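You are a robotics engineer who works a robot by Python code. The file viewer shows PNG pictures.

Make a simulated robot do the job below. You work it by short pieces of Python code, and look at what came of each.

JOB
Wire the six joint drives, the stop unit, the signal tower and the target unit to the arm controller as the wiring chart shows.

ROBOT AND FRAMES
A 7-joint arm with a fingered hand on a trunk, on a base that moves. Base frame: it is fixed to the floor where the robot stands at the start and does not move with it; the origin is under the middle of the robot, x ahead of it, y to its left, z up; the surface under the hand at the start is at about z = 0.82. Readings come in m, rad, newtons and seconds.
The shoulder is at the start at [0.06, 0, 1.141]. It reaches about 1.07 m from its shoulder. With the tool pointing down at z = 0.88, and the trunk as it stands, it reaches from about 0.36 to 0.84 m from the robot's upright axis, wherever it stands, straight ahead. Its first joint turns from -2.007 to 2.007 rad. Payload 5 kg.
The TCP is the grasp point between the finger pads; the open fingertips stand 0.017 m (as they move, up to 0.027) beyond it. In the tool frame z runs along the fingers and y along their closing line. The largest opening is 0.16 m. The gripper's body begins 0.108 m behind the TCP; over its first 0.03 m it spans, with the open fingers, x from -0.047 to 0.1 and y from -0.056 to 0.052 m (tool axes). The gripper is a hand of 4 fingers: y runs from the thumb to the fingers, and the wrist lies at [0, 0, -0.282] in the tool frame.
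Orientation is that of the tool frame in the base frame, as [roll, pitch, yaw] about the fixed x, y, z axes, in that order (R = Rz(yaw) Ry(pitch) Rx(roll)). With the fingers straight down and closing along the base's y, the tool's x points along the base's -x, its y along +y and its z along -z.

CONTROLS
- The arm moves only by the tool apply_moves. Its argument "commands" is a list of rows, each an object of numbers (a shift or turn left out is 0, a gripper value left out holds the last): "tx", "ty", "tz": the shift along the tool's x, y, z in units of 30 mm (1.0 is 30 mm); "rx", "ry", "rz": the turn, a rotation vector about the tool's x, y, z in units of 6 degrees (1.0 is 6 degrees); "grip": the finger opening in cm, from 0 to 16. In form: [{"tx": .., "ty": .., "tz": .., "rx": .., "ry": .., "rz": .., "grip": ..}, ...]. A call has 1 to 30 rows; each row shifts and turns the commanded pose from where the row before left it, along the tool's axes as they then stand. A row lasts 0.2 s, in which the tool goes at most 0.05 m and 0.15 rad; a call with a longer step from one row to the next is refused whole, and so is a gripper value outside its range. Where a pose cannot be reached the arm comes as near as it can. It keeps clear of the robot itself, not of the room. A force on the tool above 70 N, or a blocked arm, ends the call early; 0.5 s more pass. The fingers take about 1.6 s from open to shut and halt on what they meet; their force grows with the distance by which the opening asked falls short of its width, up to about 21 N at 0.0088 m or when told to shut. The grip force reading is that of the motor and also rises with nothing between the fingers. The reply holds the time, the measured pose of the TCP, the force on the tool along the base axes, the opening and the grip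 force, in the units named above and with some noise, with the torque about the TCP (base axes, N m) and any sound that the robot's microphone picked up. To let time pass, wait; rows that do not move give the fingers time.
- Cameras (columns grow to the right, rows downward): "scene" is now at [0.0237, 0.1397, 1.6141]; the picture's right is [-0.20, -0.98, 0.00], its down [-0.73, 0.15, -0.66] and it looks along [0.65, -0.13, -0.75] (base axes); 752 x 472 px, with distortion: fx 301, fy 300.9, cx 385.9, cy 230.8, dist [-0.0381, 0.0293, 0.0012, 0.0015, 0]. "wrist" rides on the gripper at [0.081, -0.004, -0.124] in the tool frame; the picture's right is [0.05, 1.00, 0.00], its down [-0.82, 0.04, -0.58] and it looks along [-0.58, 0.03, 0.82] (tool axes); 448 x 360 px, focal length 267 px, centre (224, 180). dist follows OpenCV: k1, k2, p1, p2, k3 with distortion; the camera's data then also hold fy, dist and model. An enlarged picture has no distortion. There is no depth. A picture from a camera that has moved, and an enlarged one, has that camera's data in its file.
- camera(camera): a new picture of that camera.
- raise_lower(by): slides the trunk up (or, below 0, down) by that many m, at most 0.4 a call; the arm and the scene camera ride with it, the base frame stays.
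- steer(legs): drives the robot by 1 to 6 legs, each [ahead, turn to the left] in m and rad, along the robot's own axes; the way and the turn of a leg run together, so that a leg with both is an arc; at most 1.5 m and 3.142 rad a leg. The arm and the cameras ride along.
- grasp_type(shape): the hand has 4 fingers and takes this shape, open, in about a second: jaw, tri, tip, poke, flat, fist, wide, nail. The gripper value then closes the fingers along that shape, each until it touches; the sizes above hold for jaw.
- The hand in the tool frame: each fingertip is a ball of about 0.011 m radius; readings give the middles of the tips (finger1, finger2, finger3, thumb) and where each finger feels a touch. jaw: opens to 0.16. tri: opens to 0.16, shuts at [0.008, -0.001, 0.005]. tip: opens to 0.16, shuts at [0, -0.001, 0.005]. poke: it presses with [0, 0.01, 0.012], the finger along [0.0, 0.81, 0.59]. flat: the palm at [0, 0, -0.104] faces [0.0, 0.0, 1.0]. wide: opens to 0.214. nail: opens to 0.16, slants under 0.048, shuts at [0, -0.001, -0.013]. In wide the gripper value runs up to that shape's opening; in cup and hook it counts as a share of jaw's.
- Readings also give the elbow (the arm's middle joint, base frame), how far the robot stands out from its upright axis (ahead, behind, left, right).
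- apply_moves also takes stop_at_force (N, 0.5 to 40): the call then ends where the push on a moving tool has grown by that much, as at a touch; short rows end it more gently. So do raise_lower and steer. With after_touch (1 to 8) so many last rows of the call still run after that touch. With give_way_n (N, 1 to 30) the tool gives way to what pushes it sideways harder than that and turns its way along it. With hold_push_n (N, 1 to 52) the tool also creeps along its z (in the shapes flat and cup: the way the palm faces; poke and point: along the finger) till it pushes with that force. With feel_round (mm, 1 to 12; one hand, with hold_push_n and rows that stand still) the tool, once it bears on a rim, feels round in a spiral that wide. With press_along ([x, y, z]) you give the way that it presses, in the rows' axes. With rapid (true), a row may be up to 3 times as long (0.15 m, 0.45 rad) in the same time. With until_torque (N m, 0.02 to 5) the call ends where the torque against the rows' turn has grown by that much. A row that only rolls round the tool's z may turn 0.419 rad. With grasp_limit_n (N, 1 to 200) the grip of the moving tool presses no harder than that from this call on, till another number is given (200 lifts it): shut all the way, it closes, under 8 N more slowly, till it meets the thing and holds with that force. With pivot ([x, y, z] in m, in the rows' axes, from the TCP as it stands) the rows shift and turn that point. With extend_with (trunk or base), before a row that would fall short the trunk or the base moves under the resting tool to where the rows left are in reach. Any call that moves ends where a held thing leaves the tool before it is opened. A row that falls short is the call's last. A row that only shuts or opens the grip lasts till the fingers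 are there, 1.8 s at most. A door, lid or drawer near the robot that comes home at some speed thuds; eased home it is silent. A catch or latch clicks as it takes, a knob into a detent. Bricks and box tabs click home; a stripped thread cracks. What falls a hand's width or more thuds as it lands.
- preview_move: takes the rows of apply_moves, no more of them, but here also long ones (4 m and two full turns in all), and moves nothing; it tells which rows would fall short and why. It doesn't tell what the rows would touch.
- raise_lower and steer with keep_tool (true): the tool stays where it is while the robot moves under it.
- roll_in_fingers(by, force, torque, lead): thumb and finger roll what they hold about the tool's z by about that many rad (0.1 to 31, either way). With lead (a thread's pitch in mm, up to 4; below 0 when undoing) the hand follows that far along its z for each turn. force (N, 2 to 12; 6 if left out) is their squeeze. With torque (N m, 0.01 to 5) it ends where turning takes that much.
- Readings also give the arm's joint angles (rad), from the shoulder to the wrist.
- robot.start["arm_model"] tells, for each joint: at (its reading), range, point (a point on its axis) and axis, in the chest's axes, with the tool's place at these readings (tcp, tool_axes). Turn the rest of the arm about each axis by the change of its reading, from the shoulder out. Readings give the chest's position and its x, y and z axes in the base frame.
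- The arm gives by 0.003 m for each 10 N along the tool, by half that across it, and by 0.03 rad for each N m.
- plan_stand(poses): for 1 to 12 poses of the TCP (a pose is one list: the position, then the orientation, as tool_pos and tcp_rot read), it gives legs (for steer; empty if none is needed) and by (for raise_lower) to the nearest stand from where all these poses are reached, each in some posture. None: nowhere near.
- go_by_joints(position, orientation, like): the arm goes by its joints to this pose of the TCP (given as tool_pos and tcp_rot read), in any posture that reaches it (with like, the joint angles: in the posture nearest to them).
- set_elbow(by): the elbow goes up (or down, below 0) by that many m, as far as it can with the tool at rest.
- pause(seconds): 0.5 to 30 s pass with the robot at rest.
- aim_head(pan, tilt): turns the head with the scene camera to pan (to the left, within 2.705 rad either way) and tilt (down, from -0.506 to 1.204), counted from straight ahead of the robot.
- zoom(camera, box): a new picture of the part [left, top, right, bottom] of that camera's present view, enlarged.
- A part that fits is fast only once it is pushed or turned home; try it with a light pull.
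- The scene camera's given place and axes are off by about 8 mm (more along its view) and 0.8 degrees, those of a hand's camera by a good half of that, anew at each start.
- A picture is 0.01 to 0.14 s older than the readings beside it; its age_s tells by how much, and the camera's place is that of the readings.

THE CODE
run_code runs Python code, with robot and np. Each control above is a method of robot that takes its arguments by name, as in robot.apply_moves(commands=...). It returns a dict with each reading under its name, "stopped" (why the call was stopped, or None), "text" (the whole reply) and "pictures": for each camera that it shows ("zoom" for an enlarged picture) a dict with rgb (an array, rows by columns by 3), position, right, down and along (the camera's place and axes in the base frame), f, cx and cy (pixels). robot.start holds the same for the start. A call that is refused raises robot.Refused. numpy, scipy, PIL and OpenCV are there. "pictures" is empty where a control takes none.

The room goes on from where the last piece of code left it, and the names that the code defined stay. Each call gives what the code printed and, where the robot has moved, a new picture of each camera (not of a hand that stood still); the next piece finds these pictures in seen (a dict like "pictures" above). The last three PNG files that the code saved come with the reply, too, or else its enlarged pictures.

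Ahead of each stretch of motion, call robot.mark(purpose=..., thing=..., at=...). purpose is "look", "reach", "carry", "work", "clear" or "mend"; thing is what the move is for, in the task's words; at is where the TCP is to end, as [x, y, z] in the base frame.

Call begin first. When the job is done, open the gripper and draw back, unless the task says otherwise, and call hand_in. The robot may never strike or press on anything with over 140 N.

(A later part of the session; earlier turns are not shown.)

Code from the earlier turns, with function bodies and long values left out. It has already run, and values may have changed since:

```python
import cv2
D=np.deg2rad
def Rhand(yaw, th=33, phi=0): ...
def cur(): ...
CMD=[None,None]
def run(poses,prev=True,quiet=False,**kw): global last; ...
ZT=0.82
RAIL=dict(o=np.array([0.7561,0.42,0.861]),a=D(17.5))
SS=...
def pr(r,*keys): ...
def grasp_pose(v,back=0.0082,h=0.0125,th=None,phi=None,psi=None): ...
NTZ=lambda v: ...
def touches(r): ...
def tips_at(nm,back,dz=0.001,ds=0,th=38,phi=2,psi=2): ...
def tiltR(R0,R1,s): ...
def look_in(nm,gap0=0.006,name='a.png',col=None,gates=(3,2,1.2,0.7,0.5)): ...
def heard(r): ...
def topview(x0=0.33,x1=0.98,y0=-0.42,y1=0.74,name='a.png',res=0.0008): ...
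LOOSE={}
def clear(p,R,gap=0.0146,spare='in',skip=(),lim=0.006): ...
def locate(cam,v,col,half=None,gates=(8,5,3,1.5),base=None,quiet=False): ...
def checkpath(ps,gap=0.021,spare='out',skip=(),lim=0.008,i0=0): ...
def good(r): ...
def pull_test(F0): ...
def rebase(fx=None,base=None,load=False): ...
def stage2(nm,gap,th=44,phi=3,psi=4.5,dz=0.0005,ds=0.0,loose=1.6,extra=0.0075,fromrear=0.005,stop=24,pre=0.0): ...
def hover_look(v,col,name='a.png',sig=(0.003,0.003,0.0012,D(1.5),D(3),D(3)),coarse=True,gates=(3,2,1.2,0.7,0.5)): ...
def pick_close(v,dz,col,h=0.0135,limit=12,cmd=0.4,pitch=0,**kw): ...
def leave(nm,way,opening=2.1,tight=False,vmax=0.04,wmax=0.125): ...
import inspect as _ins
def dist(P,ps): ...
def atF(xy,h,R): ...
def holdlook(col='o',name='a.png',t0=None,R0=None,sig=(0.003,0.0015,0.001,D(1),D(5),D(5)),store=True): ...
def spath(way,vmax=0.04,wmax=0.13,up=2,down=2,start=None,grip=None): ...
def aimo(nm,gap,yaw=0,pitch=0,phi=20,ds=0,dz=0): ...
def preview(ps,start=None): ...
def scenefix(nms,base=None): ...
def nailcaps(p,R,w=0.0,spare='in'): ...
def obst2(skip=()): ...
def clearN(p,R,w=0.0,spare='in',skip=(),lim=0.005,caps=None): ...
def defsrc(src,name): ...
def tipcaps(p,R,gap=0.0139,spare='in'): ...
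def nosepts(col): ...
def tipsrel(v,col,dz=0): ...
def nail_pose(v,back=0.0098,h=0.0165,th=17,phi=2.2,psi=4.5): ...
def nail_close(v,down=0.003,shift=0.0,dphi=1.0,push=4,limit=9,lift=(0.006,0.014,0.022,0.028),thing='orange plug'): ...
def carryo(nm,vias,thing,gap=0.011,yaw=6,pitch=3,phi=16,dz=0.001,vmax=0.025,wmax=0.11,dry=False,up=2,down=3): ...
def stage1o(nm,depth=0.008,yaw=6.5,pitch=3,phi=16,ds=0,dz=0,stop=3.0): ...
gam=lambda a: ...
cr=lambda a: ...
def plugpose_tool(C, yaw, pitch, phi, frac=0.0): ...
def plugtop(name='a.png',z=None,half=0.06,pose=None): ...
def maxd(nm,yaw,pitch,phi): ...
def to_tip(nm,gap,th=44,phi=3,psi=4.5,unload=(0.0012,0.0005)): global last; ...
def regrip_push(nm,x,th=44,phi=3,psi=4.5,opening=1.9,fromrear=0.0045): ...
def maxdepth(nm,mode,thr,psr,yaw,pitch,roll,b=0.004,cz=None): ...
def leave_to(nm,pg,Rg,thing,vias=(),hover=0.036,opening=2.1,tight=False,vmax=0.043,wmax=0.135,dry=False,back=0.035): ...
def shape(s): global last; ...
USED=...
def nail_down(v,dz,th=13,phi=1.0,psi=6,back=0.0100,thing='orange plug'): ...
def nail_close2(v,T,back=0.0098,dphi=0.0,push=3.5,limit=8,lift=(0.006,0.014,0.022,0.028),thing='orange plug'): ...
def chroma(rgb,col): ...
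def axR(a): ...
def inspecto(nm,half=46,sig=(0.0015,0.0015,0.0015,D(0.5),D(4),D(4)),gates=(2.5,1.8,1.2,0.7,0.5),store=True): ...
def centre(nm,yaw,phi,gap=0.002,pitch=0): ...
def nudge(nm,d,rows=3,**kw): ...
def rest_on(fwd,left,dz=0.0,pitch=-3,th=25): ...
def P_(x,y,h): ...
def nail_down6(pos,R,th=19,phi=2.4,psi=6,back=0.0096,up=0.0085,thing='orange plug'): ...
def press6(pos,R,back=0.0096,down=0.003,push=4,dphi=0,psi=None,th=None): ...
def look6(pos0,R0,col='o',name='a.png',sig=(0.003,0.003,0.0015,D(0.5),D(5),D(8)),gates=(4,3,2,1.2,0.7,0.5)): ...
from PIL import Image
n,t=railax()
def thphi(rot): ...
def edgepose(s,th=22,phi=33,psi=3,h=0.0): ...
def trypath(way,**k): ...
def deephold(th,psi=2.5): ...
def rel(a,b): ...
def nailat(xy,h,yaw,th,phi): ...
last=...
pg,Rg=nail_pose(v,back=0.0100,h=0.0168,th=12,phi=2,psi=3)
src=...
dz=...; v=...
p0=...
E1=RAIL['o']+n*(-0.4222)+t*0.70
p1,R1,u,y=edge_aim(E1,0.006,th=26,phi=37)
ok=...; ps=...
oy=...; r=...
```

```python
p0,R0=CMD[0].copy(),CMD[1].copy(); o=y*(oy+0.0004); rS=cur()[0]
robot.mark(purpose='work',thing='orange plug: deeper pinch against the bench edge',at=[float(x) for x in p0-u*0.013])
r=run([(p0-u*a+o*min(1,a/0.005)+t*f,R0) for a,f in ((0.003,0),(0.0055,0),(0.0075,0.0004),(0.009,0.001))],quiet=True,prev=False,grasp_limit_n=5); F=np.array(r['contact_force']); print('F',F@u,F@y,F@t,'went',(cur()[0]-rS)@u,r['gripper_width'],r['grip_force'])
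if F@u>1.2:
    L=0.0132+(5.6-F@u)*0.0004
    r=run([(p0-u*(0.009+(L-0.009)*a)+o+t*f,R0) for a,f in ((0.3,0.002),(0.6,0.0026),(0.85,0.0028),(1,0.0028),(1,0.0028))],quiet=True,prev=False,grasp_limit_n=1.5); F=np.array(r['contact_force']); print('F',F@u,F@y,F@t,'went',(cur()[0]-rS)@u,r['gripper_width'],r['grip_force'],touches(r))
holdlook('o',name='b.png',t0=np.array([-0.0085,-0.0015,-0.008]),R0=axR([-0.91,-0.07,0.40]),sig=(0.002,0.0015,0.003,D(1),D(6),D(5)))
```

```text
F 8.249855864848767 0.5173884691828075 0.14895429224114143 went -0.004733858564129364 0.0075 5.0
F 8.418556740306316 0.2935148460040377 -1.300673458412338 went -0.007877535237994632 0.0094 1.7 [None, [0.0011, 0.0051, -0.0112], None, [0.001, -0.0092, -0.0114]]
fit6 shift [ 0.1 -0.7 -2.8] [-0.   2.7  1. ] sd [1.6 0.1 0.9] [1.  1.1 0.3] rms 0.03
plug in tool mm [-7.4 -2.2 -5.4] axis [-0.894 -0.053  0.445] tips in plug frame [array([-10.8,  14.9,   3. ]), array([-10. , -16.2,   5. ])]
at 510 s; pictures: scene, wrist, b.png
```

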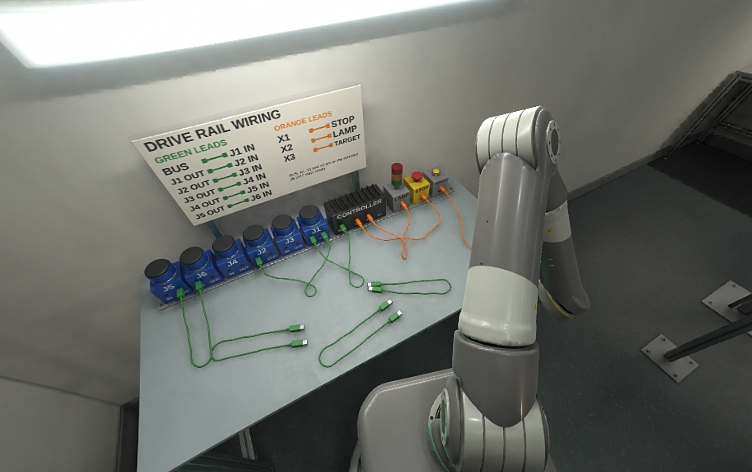

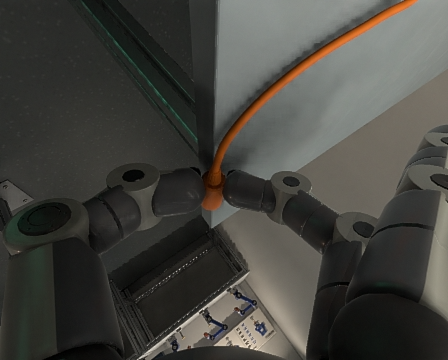

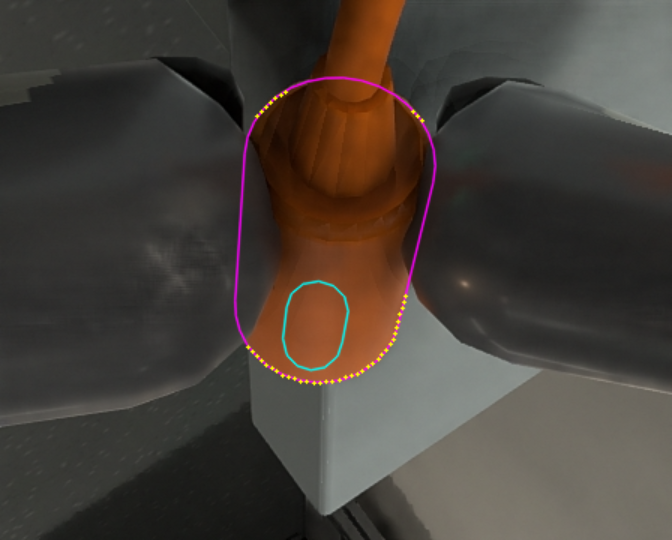

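```python
p0,R0=CMD[0].copy(),CMD[1].copy()
r=run([(p0-u*a+t*0.0006,R0) for a in (0.001,0.0018,0.0018)],quiet=True,prev=False); F=np.array(r['contact_force']); print('F',F@u,F@y,F@t,'went',(cur()[0]-rS)@u,r['gripper_width'],r['grip_force'],touches(r))
holdlook('o',name='b.png',t0=np.array([-0.0085,-0.002,-0.0075]),sig=(0.002,0.0015,0.003,D(1),D(3),D(5)))
```

```text
F 2.9326049604468007 1.425550224972692 0.3280772805957851 went -0.012089106457267497 0.0084 1.8 [None, [-0.0003, 0.0061, -0.0118], None, [-0.0004, -0.0083, -0.0127]]
fit6 shift [0.5 0.8 1.6] [-0.  -1.6 -0.1] sd [1.  0.1 0.5] [1.  1.1 0.5] rms 0.03
plug in tool mm [-9.7 -1.2 -8.7] axis [-0.906 -0.056  0.419] tips in plug frame [array([-10.7,  15.5,  -2.4]), array([ -9.6, -18.9,   1.2])]
at 511 s; pictures: scene, wrist, b.png
```

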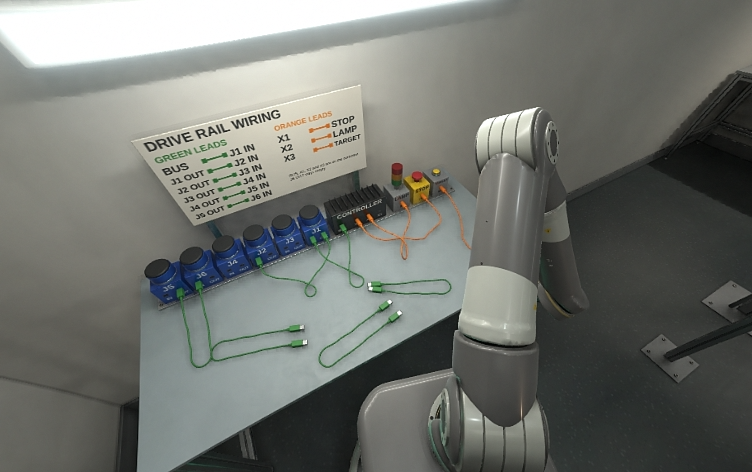

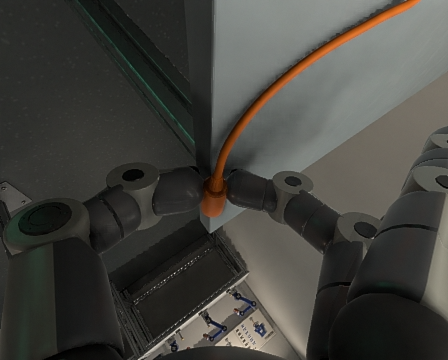

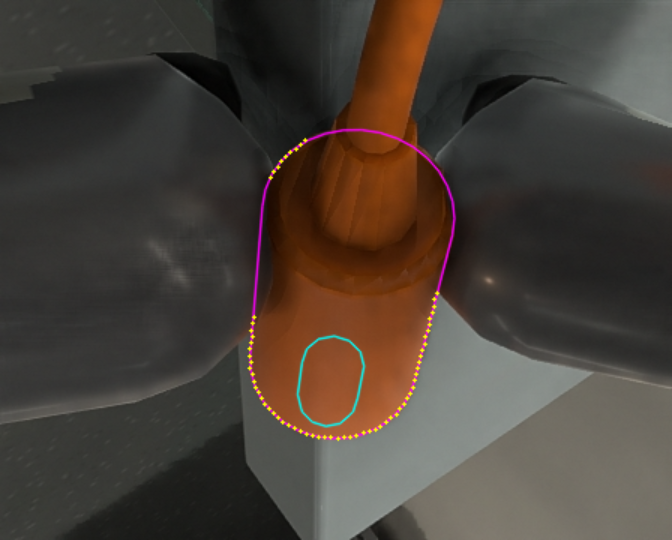

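```python
p0,R0=CMD[0].copy(),CMD[1].copy(); p1=p0+u*0.001
r=run([(p1,R0),(p1,R0,0.0),(p1,R0)],quiet=True,prev=False,grasp_limit_n=200); pr(r)
holdlook('o',name='b.png',t0=np.array([-0.0095,-0.0012,-0.009]),sig=(0.001,0.0015,0.001,D(1),D(3),D(4)))
for ph in (15,16,17,18): print(ph,clearN(*aimo('X3',-0.002,6,0,ph),lim=0.003))
rebase(); p0,R0=CMD[0].copy(),CMD[1].copy(); Rm_=Rhand(-62,22,16)
VI=[(p0+u*0.015+[0,0,0.008],tiltR(R0,Rm_,0.12)),((0.59,-0.34,0.89),Rm_),((0.68,-0.21,0.97),Rhand(-25,23,16)),((0.78,-0.05,0.94),Rhand(18,24,16))]
carryo('X3',VI,'orange plug',gap=0.010,yaw=6,pitch=0,phi=16.5,dz=0.002,vmax=0.03,wmax=0.125,dry=True)
```

```text
clock: 512.2 | tool_pos: [0.5549, -0.3661, 0.8169] | tcp_rot: [2.442, 0.36, 1.588] | contact_force: [-0.6, -0.2, 3.2] | mean force: [0.3, 0.14, 3.35] | torque: [0.02, -0.01, -0.03] | gripper_width: 0.0076 | grip_force: 20.8 | fingertips: [[0.0299, 0.1083, -0.0017], [-0.0003, 0.0139, -0.0118], [-0.0297, 0.1092, -0.0025], [0.0004, -0.0167, -0.0147]] | touch: [-, [0.0014, 0.0057, -0.0102], -, [0.0009, -0.0078, -0.0115]] | joint angles: [0.295, 0.897, -0.696, 2.347, -0.417, -1.225, 0.389] | 
fit6 shift [ 0.1 -0.   0.4] [-0.  -1.1 -0.2] sd [0.8 0.2 0.5] [1.  1.2 0.8] rms 0.02
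plug in tool mm [-9.8 -1.2 -9.3] axis [-0.914 -0.06   0.402] tips in plug frame [array([-10.6,  14.5,  -1.5]), array([-10.6, -16.1,   0.8])]
15 [('f3', 'unit6', 2.9), ('f3', 'X1', 2.2), ('finger', 'X2', 1.4), ('finger', 'X2tail', 1.4), ('thumb', 'LAMP', 1.3), ('thumb', 'LAMPtail', 1.9)]
16 [('f3', 'unit6', 2.9), ('finger', 'X2', 2.0), ('finger', 'X2tail', 1.7), ('thumb', 'LAMP', 0.5), ('thumb', 'LAMPtail', 0.6)]
17 [('f3', 'unit6', 2.9), ('finger', 'X2', 2.6), ('finger', 'X2tail', 2.2), ('thumb', 'LAMP', -0.3), ('thumb', 'LAMPtail', -0.7)]
18 [('f3', 'unit6', 2.8), ('finger', 'X2tail', 2.7), ('thumb', 'LAMP', -1.1), ('thumb', 'LAMPtail', -1.7)]
24 rows; near {('thumb', 'bench'): (-21.9, 0), ('finger', 'X2tail'): (4.9, 23), ('thumb', 'LAMPtail'): (2.6, 23)} | at depth 7.5: [('f3', 'unit6', -2.6), ('f3', 'fins', 3.4), ('f3', 'X1', 4.5), ('f1', 'X1tail', -1.7), ('finger', 'X2', 0.5), ('finger', 'X2tail', 1.9), ('thumb', 'LAMP', -1.9), ('thumb', 'LAMPtail', -0.0)]
at 512 s; pictures: scene, wrist, b.png
```

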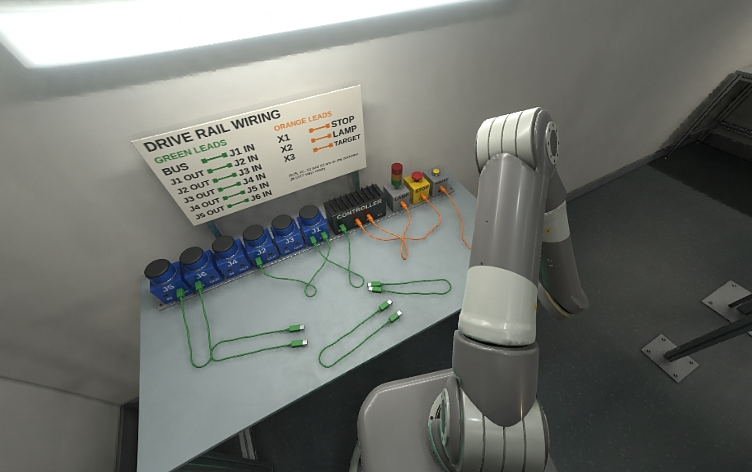

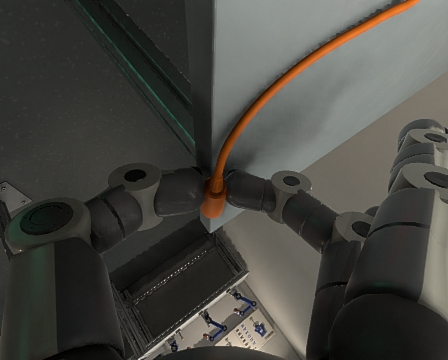

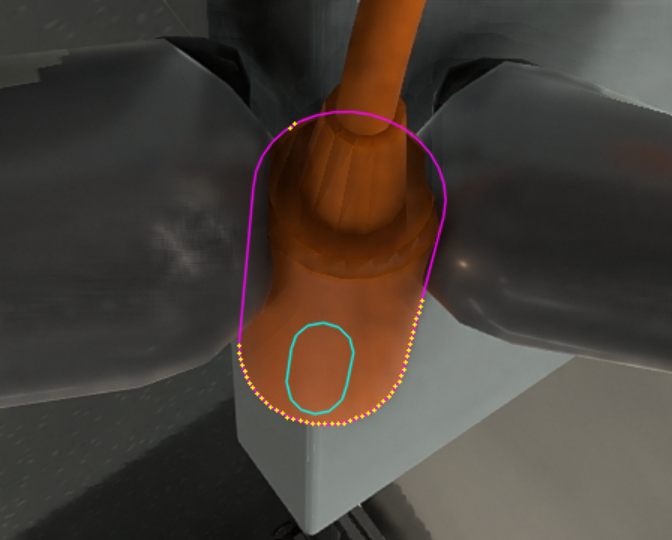

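```python
r=carryo('X3',VI,'orange plug',gap=0.010,yaw=6,pitch=0,phi=15.8,dz=0.0025,vmax=0.03,wmax=0.125)
_=inspecto('X3')
```

```text
24 rows; near {('thumb', 'bench'): (-21.9, 0), ('f3', 'X1'): (5.9, 23), ('finger', 'X2tail'): (4.9, 23), ('thumb', 'LAMPtail'): (3.8, 23)} | at depth 7.5: [('f3', 'unit6', -2.6), ('f3', 'fins', 3.4), ('f3', 'X1', 3.4), ('f1', 'X1tail', -1.7), ('finger', 'X2', 0.2), ('finger', 'X2tail', 1.7), ('thumb', 'LAMP', -1.3), ('thumb', 'LAMPtail', 0.9)]
clock: 517.4 | tool_pos: [0.8281, 0.0257, 0.8571] | tcp_rot: [2.864, 0.418, -2.788] | contact_force: [0.3, 0.2, -0.8] | torque: [0.02, -0.01, 0.01] | gripper_width: 0.007 | grip_force: 10.1 | fingertips: [[0.0303, 0.0945, 0.0047], [0.0, 0.014, -0.0113], [-0.0297, 0.1026, 0.0025], [0.0002, -0.0182, -0.0142]] | touch: [-, [-0.0004, 0.0062, -0.0121], -, [0.0, -0.0076, -0.0127]] | joint angles: [-0.342, 0.93, -0.684, 1.662, -1.461, -1.134, 0.4] | 
fix: 14 labels 0 sockets ntz [-0.6  -2.93  1.37] deg [ 0.11 -0.    0.06] rms [0.03 0.05] sock res []
fit6 shift [-0.2 -0.3 -0.3] [-0.   0.5  1. ] sd [1.  0.2 0.6] [0.5 1.3 0.7] rms 0.03
ypr [ 7.   0.1 14.6] tip-sock n,t,z [-10.53  -5.65   2.97]
tips in plug frame [array([-10.2,  15.1,  -2. ]), array([-10.2, -17.1,   0.6])] f3 to face -27.25
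hold [-9.5 -1.5 -9.1] [-0.911 -0.042  0.411]
at 517 s; pictures: scene, wrist, a.png
```

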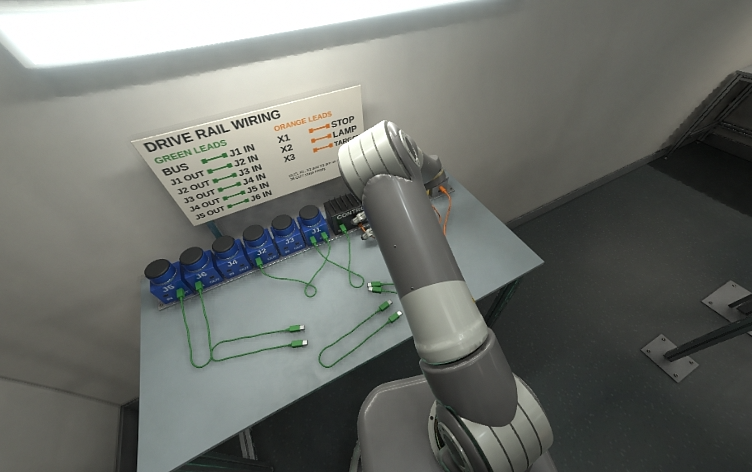

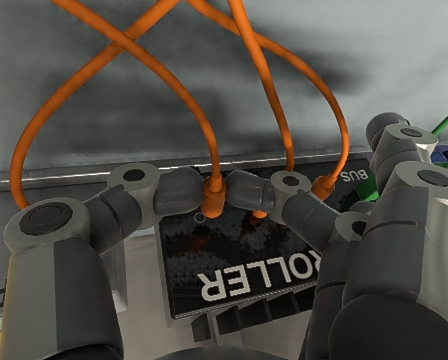

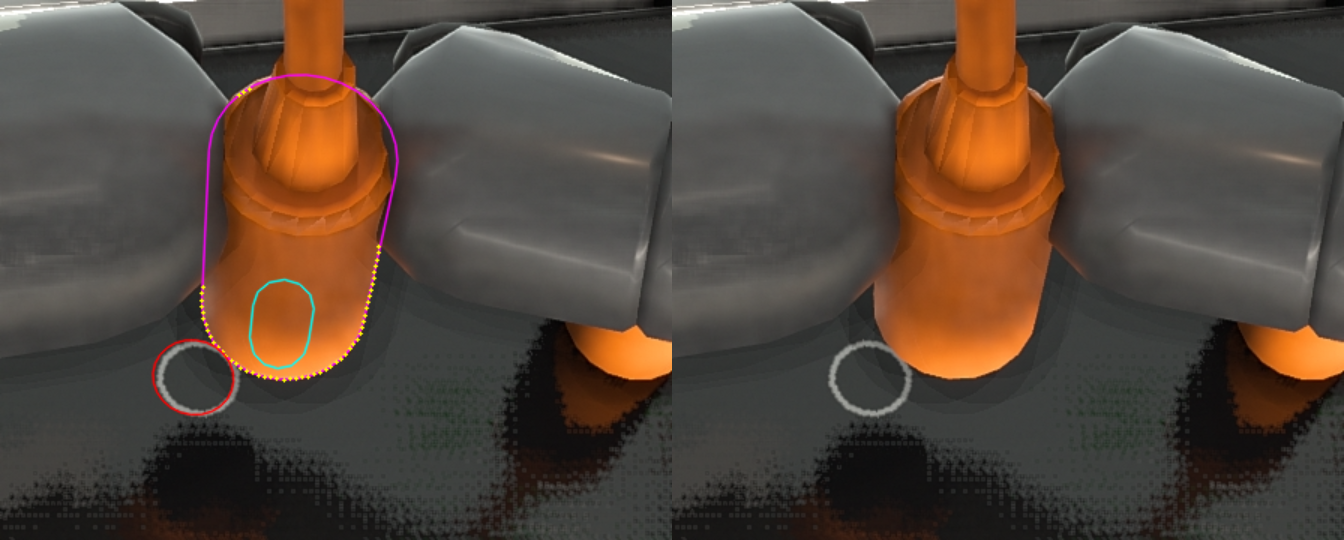

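```python
SS['X3']-=0.0003; _=centre('X3',6,15.8,gap=0.0012); print(touches(last),NTZ(np.array(last['torque']))/1000)
```

```text
[-0.4, 0.5, -0.7] 9.0 [-0.0297, 0.1026, 0.0025]
fix: 10 labels 0 sockets ntz [-0.11 -2.33  0.65] deg [ 0.04 -0.    0.04] rms [0.02 0.03] sock res []
fit6 shift [-0.  -0.   0.1] [0.  0.1 0.1] sd [1.  0.2 0.6] [0.5 1.3 0.7] rms 0.04
ypr [ 6.6 -0.2 14.2] tip-sock n,t,z [-1.01 -0.44 -0.77]
tips in plug frame [array([-10.2,  15.2,  -2. ]), array([-10.2, -17.1,   0.5])] f3 to face -16.69
hold [-9.5 -1.6 -9.2] [-0.91  -0.041  0.412]
[None, [-0.0011, 0.0052, -0.0117], None, [0.0, -0.0081, -0.0131]] [-0.0221  0.0036  0.02  ]
at 518 s; pictures: scene, wrist, a.png
```

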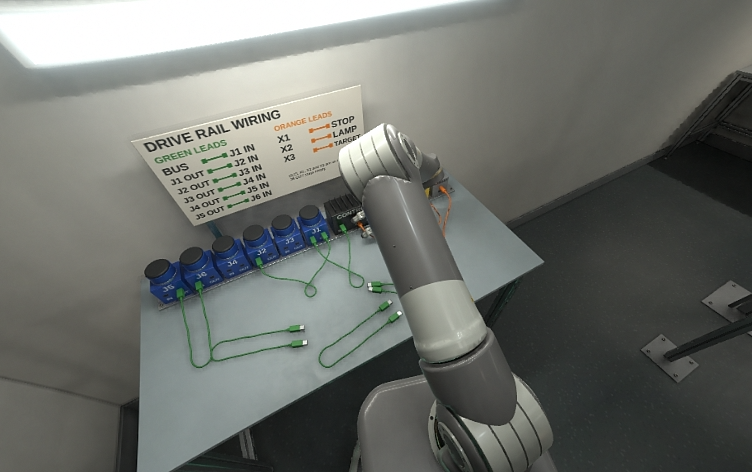

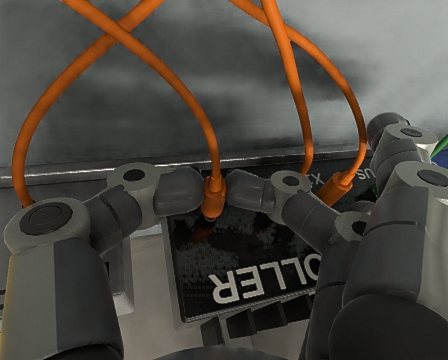

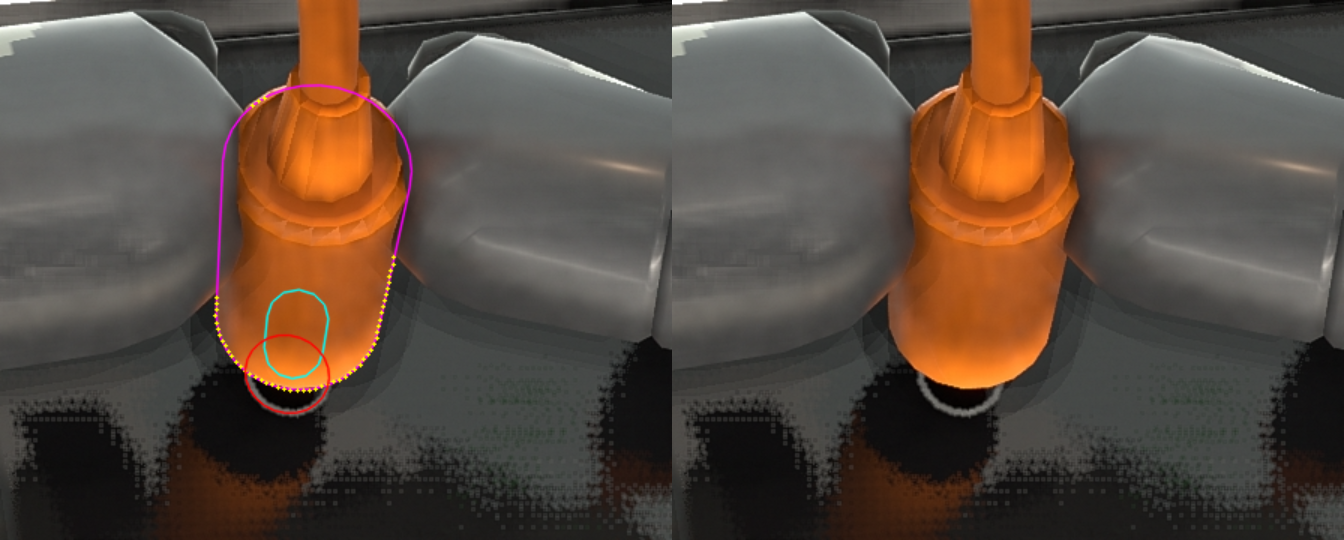

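```python
r,F=glide([(0.6,0.3,0.7,0),(2.0,0.2,0.7,0),(3.4,0.0,0.7,0),(4.6,-0.4,0.7,0.1),(5.7,-1.4,0.7,0.5),(6.7,-2.6,0.7,1.0),(7.6,-3.7,0.7,1.5),(8.3,-4.4,0.7,1.8)],stop=14); _=inspecto('X3')
```

```text
went [ 5.55 -0.67  1.8 ] F [-6.0253  4.1935 -1.4   ] T [ 0.0262  0.0501 -0.1   ] 21.2 [None, [0.0005, 0.0066, -0.0136], None, [-0.0015, -0.0084, -0.0137]] []
fix: 10 labels 0 sockets ntz [ 0.54 -2.77  0.98] deg [ 0.09 -0.    0.03] rms [0.03 0.04] sock res []
fit6 shift [-0.5 -0.7  0.2] [-0.   0.3 -5. ] sd [1.2 0.2 0.7] [0.5 1.2 0.8] rms 0.03
ypr [ 2.8 -1.9 14. ] tip-sock n,t,z [ 4.32 -0.32  0.02]
tips in plug frame [array([-11.1,  14.6,  -1.2]), array([ -8.1, -16.6,   0.2])] f3 to face -12.85
hold [-9.2 -2.3 -9.6] [-0.901 -0.128  0.414]
at 520 s; pictures: scene, wrist, a.png
```

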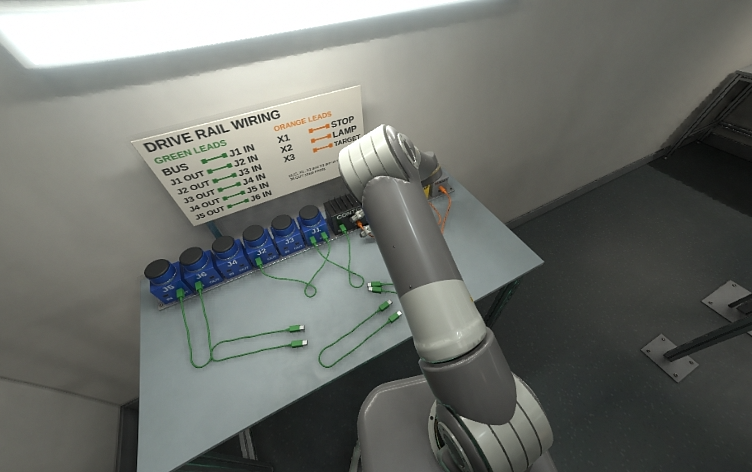

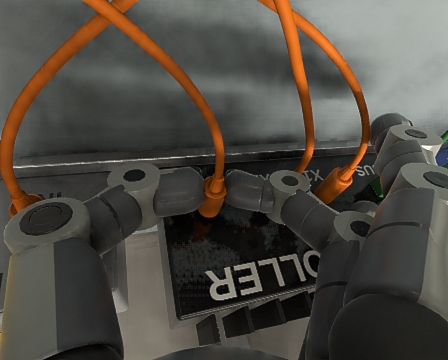

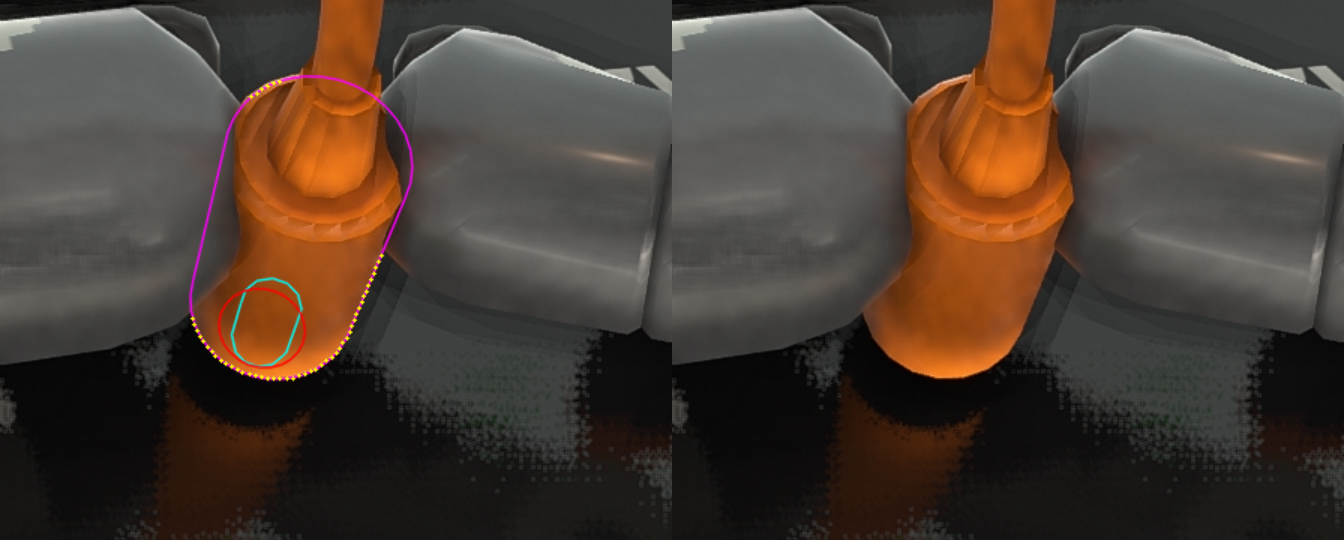

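```python
r,F=glide([(1.5,-0.4,-0.2,0.6),(3.5,-0.8,-0.4,1.3),(5.5,-1.1,-0.4,1.9),(7.3,-1.2,-0.4,2.0),(8.5,-1.2,-0.4,2.0)],stop=16)
x,pos,R=look_in('X3',gap0=0.001,col='o',gates=(3,2,1.2,0.7),name='b.png')
if heard(r):
    r=pull_nail(F[0]-1.5,side=0.0025); x,pos,R=look_in('X3',gap0=0.001,col='o',gates=(3,2,1.2,0.7))
```

```text
went [ 5.69 -0.11 -1.7 ] F [-12.7485   6.5973   0.5   ] T [ 0.1223  0.1116 -0.06  ] 21.3 [None, [0.0004, 0.0066, -0.013], None, [-0.0012, -0.0074, -0.0133]] ['heard: snap']
fix: 10 labels 0 sockets ntz [ 0.3  -2.75  0.73] deg [ 0.06 -0.01  0.03] rms [0.03 0.05] sock res []
tips to socket [array([-63.9, -92.1,  -3.9]), array([-25. , -12.8,   2.5]), array([ -11.6, -104.4,   23. ]), array([-20.4,  17.2,  -2.3])]
X3 gap mm -0.7 (sd 0.8) yaw,pitch,roll [ 3.3 -0.7 -0. ] ds,dz [-0.1  0. ] rms 0.03
by the hold: gap -0.9 tip [10.11 -1.55 -0.99]
pull: went [-0.67 -0.52  1.4 ] force ntz [ 2.5173  4.3489 -0.6   ] [4.27, -4.28, -0.57] [] None [None, [0.0012, 0.0055, -0.0131], [-0.0389, 0.1003, 0.0061], [-0.0007, -0.0086, -0.0136]]
fix: 10 labels 0 sockets ntz [ 0.33 -2.88  0.51] deg [ 0.05 -0.01  0.03] rms [0.02 0.05] sock res []
tips to socket [array([-63.1, -93.4,  -3.3]), array([-25.1, -13.6,   2.1]), array([ -10.6, -104.6,   23.9]), array([-21.1,  17.6,  -2. ])]
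X3 gap mm -0.5 (sd 0.9) yaw,pitch,roll [ 2.2 -0.9  0.3] ds,dz [-0.1  0.1] rms 0.05
by the hold: gap -0.0 tip [ 9.25 -1.48 -0.45]
at 523 s; pictures: scene, wrist, b.png, a.png
```

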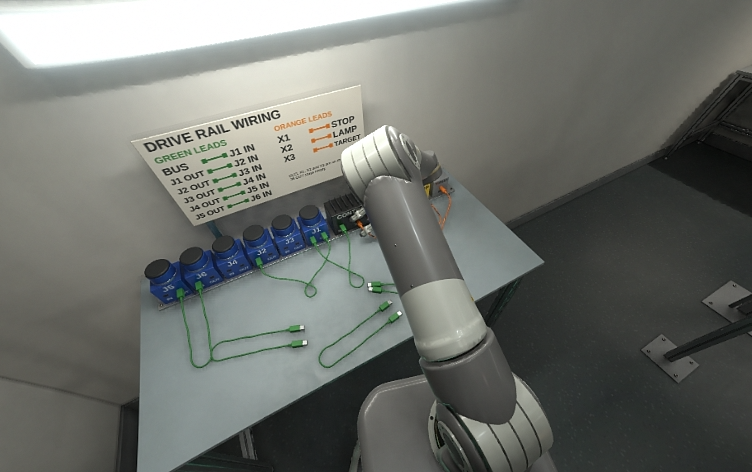

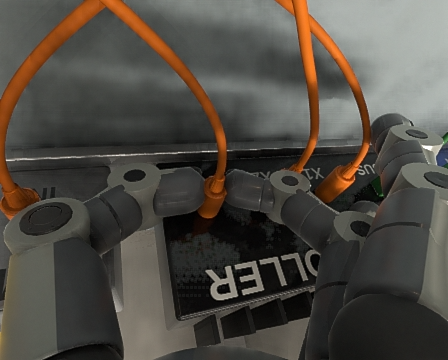

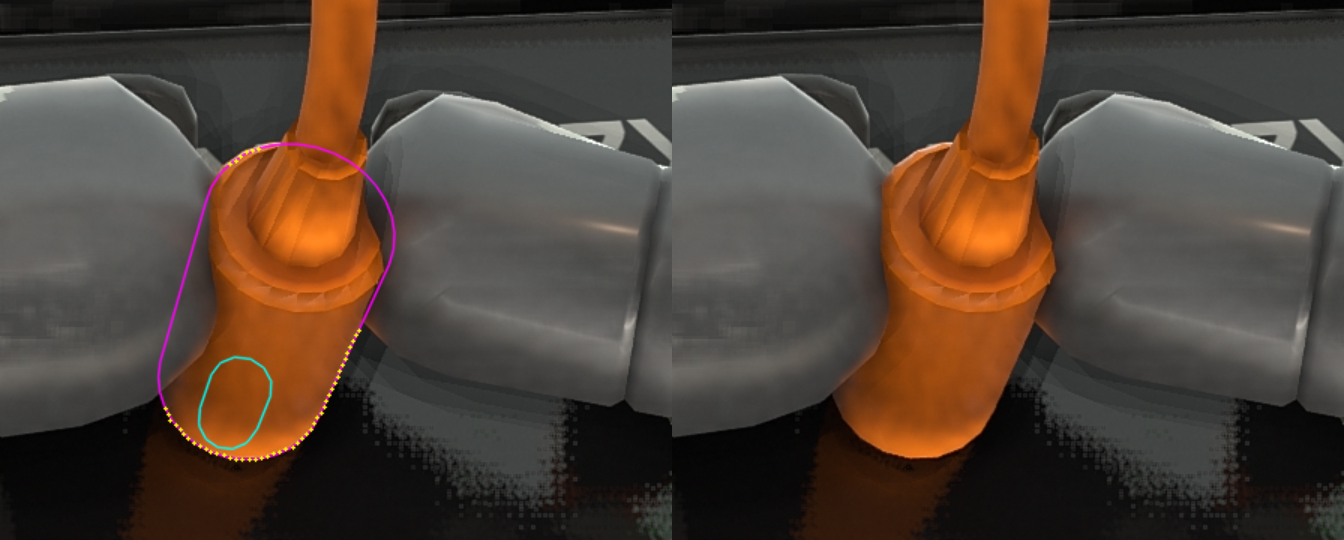

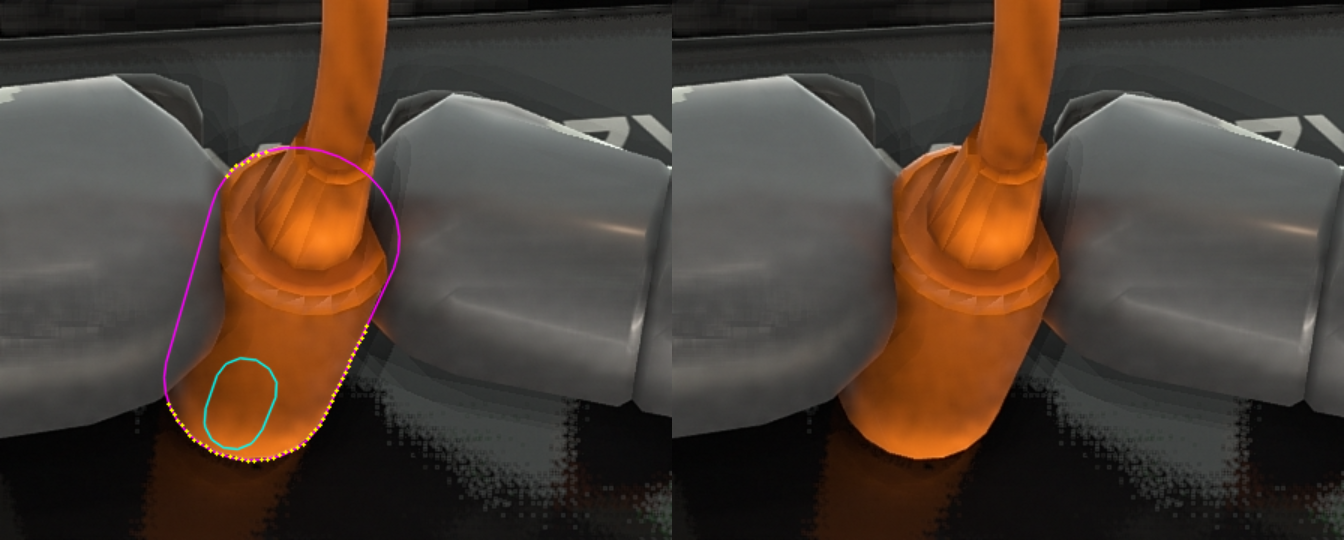

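```python
base=topview(0.36,0.86,-0.16,0.72,res=0.0006)
U0=set(USED)
def room(nm,extra,th,phi,psi,back,dz):
    USED.clear(); USED.update(U0|set(extra)); p,R=tips_at(nm,back,dz=dz,th=th,phi=phi,psi=psi); o=clearN(p,R,skip=[nm],lim=0.003,caps=tipcaps(p,R,0.0125,'in')); USED.clear(); USED.update(U0); return o
for nm,extra in (('J2OUT',[]),('J3IN',['J2OUT']),('J3OUT',['J2OUT','J3IN']),('J4IN',['J2OUT']),('J4OUT',['J4IN']),('J5IN',[])):
    print(nm,'s1',room(nm,extra,36,4,5,0.027,0.0055))
    for ph,ps_ in ((-6,2),(3,4.5),(9,1.5)): print('   s2',ph,room(nm,extra,43,ph,ps_,0.0225,0.001))
```

```text
J2OUT s1 [('finger', 'J2IN', 1.8)]
   s2 -6 [('f3', 'unit2', -12.4), ('f3', 'motor2', -7.4), ('finger', 'J2IN', -7.3), ('finger', 'J2INtail', -3.3)]
   s2 3 [('f3', 'unit2', 2.0), ('finger', 'J2IN', -2.4), ('finger', 'J2INtail', -1.4)]
   s2 9 [('finger', 'J2IN', -0.9), ('finger', 'J2INtail', 1.3)]
J3IN s1 [('f1', 'J2INtail', 0.4)]
   s2 -6 [('f3', 'unit3', -12.4), ('f3', 'motor3', -7.4), ('finger', 'J2OUT', 0.4), ('finger', 'J2OUTtail', 2.4), ('f3', 'J2IN', -1.9), ('f1', 'J2INtail', -4.5)]
   s2 3 [('f3', 'unit3', 2.0), ('f1', 'J2INtail', -1.0)]
   s2 9 [('f1', 'J2INtail', -3.9)]
J3OUT s1 [('f1', 'J2OUTtail', 0.4), ('finger', 'J3IN', 1.8)]
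   s2 -6 [('f3', 'unit3', -12.4), ('f3', 'motor3', -7.4), ('f3', 'J2OUT', -1.9), ('f1', 'J2OUTtail', -4.5), ('finger', 'J3IN', -7.3), ('finger', 'J3INtail', -3.3)]
   s2 3 [('f3', 'unit3', 2.0), ('f1', 'J2OUTtail', -1.0), ('finger', 'J3IN', -2.4), ('finger', 'J3INtail', -1.4)]
   s2 9 [('thumb', 'J1IN', 1.6), ('f1', 'J2OUTtail', -3.9), ('finger', 'J3IN', -0.9), ('finger', 'J3INtail', 1.3)]
J4IN s1 [('f1', 'J6INtail', 0.4)]
   s2 -6 [('f3', 'unit1', -12.4), ('f3', 'motor1', -7.4), ('f3', 'J6IN', -1.9), ('f1', 'J6INtail', -4.5)]
   s2 3 [('f3', 'unit1', 2.0), ('f1', 'J6INtail', -1.0)]
   s2 9 [('f1', 'J6INtail', -3.9)]
J4OUT s1 [('finger', 'J4IN', 1.7)]
   s2 -6 [('f3', 'unit1', -12.4), ('f3', 'motor1', -7.4), ('finger', 'J4IN', -7.3), ('finger', 'J4INtail', -3.3)]
   s2 3 [('f3', 'unit1', 2.0), ('finger', 'J4IN', -2.4), ('finger', 'J4INtail', -1.4)]
   s2 9 [('finger', 'J4IN', -0.9), ('finger', 'J4INtail', 1.3), ('thumb', 'J2IN', 1.6)]
J5IN s1 [('thumb', 'J5OUT', -2.4), ('thumb', 'J5OUTtail', 2.4)]
   s2 -6 [('thumb', 'J5OUT', -1.7), ('thumb', 'J5OUTtail', 1.8)]
   s2 3 [('thumb', 'J5OUT', -5.6), ('thumb', 'J5OUTtail', -1.0)]
   s2 9 [('thumb', 'J5OUT', -7.2), ('thumb', 'J5OUTtail', -2.2)]
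at 523 s; pictures: a.png
```

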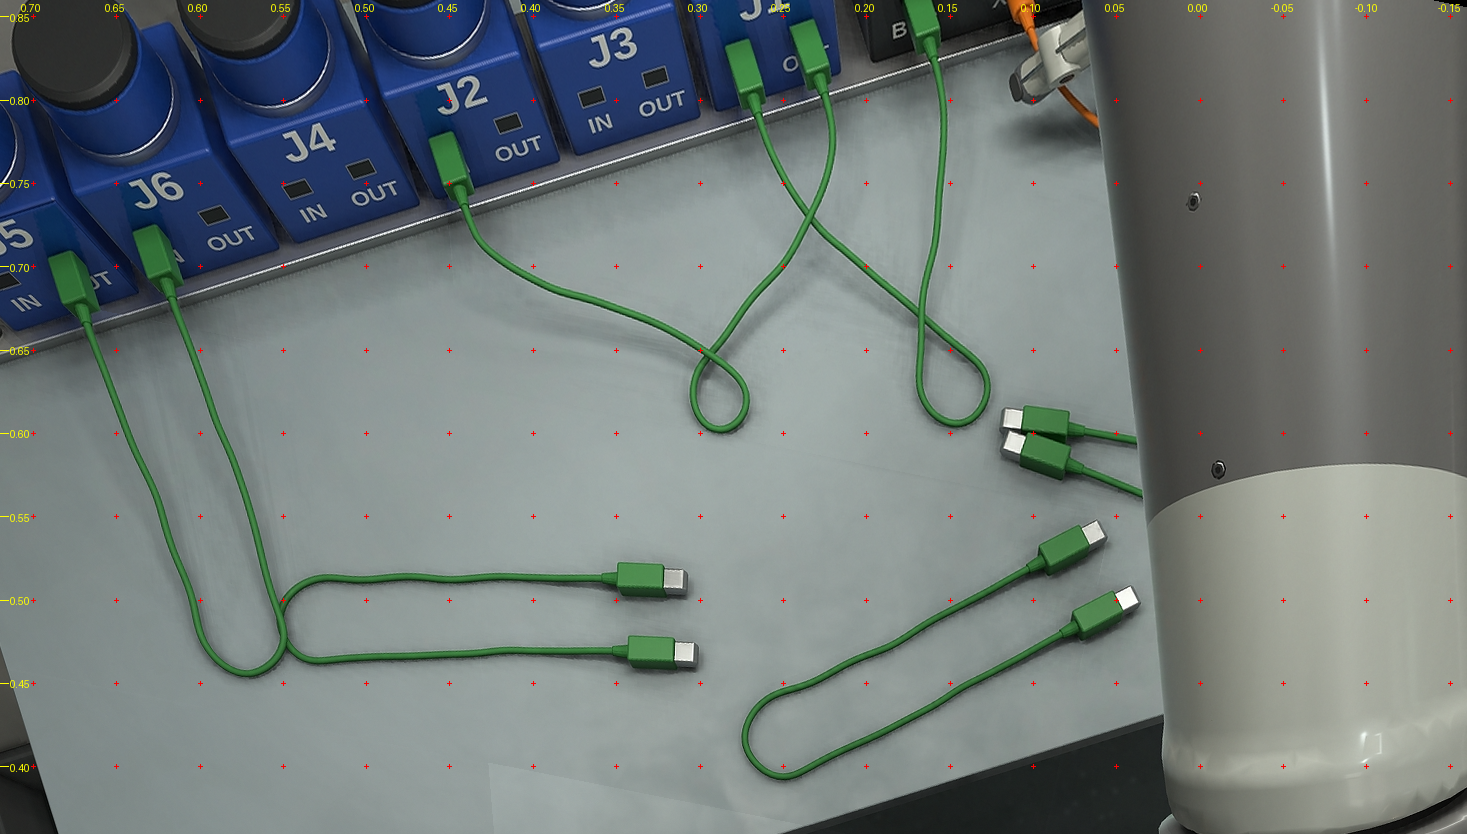

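```python
for k in ('O2b','O1l','O1r'): LOOSE.pop(k,None)
for k,g in (('G4a',[0.5286,0.0823,D(-63)]),('G4b',[0.4896,0.0623,D(-63)]),('G2up',[0.512,0.335,D(-92)]),('G2lo',[0.468,0.329,D(-92)])): LOOSE[k]=locate('scene',g,'g',base=base)[0]
LOOSE['G5a']=np.array([0.606,0.092,D(85)]); LOOSE['G5b']=np.array([0.586,0.092,D(72)])
v=LOOSE['G4a'].copy(); pg,Rg=grasp_pose(v,h=0.014)
rebase(); p0,R0=CMD[0]-n*0.001,CMD[1].copy(); CMD[0]=p0-t*0.002; st=(CMD[0].copy(),R0)
head=[(p0+n*0.0005,R0,1.5),(p0+n*0.0005,R0,1.5),(p0-n*0.004+[0,0,0.004],R0,1.5),(p0-n*0.011+[0,0,0.013],R0,1.5)]
pm=p0-n*0.065+[0,0,0.07]; Rm_=tiltR(R0,Rg,0.2); head+=spath([(pm,Rm_)],vmax=0.035,start=head[-1][:2],up=1,down=1,grip=(2.5,2.5,0,1))
body=spath([(np.array([0.62,0.055,0.915]),tiltR(R0,Rg,0.75)),(pg+[0,0,0.05],Rg),(pg+[0,0,0.022],Rg)],vmax=0.035,wmax=0.125,start=(pm,Rm_),up=1,down=3,grip=(2.1,2.1,0,1))
tx=preview(head+body+[(pg,Rg)],start=st); print(len(body),tx[:200],checkpath(body+[(pg,Rg)],skip=['G4a']))
if tx.startswith('every'):
    robot.mark(purpose='clear',thing='plug in X3',at=[float(x) for x in pm]); run(head,quiet=True,prev=False)
    robot.mark(purpose='reach',thing='green plug',at=[float(x) for x in pg]); shape('tip'); r=run(body,quiet=True,prev=False); pr(r)
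    vH,dzH=hover_look(v,'g')
```

```text
scene at [0.5281 0.0822] yaw -62.9 rms 0.08
scene at [0.4892 0.0623] yaw -63.0 rms 0.07
scene at [0.5106 0.3339] yaw -92.5 rms 0.08
scene at [0.4672 0.3275] yaw -92.6 rms 0.08
14 every row is in reach
fingertips at the last pose, as now bent (base frame): [[0.591, 0.16, 0.819], [0.531, 0.102, 0.848], [0.622, 0.125, 0.857], [0.504, 0.087, 0.85]] {('thumb', 'G4b'): (-0.9, 14)}
clock: 530.2 | tool_pos: [0.5237, 0.0885, 0.8599] | tcp_rot: [3.12, 0.637, 2.15] | contact_force: [1.2, -0.2, -0.7] | torque: [0.0, -0.02, 0.02] | gripper_width: 0.0207 | grip_force: 0.1 | fingertips: [[0.0301, 0.1239, -0.0148], [-0.0002, 0.0208, 0.0062], [-0.0304, 0.1246, -0.0154], [-0.0001, -0.0229, 0.0039]] | joint angles: [-1.841, 1.126, -1.216, 2.44, -2.047, -0.574, 2.639] | 
plug [0.5247 0.0825] shift mm [-3.5  0.3] dz mm -0.3 roll,pitch [ 0.2 -1.1] yaw -62.7 (was -62.9) rms 0.07 sd [0.4 0.6 0.4]
at 530 s; pictures: scene, wrist, a.png
```

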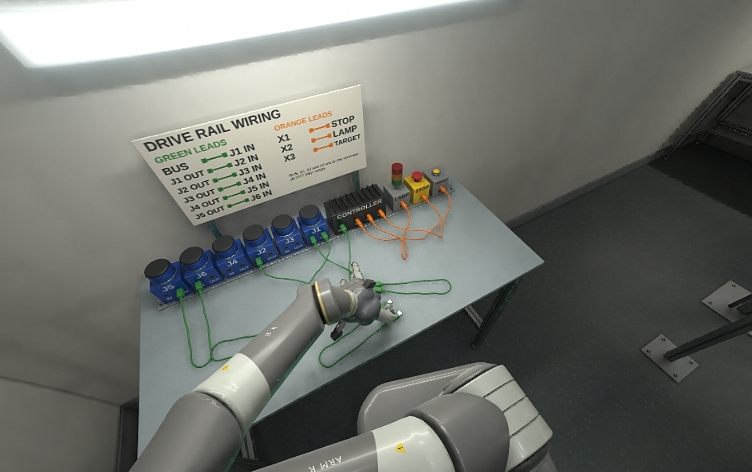

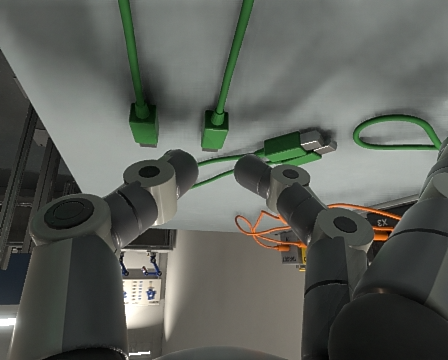

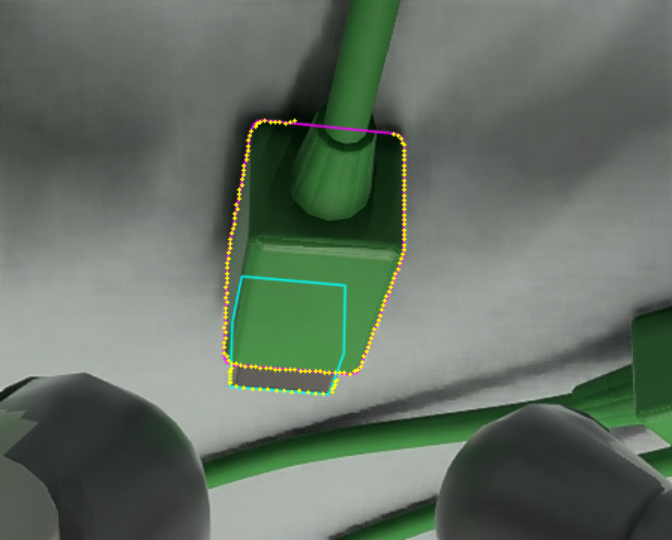

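```python
print(LOOSE)
p=robot.camera(camera='wrist')['pictures']['wrist']; Image.fromarray(cv2.resize(p['rgb'],None,fx=2,fy=2)).save('a.png')
p=robot.camera(camera='scene')['pictures']['scene']; Image.fromarray(cv2.resize(p['rgb'],None,fx=2,fy=2)).save('b.png')
```

```text
{'G5a': array([0.606 , 0.092 , 1.4835]), 'G5b': array([0.586 , 0.092 , 1.2566]), 'G4a': array([ 0.5281,  0.0822, -1.097 ]), 'G4b': array([ 0.4892,  0.0623, -1.0989]), 'G2up': array([ 0.5106,  0.3339, -1.6138]), 'G2lo': array([ 0.4672,  0.3275, -1.6168])}
at 530 s; pictures: a.png, b.png
```

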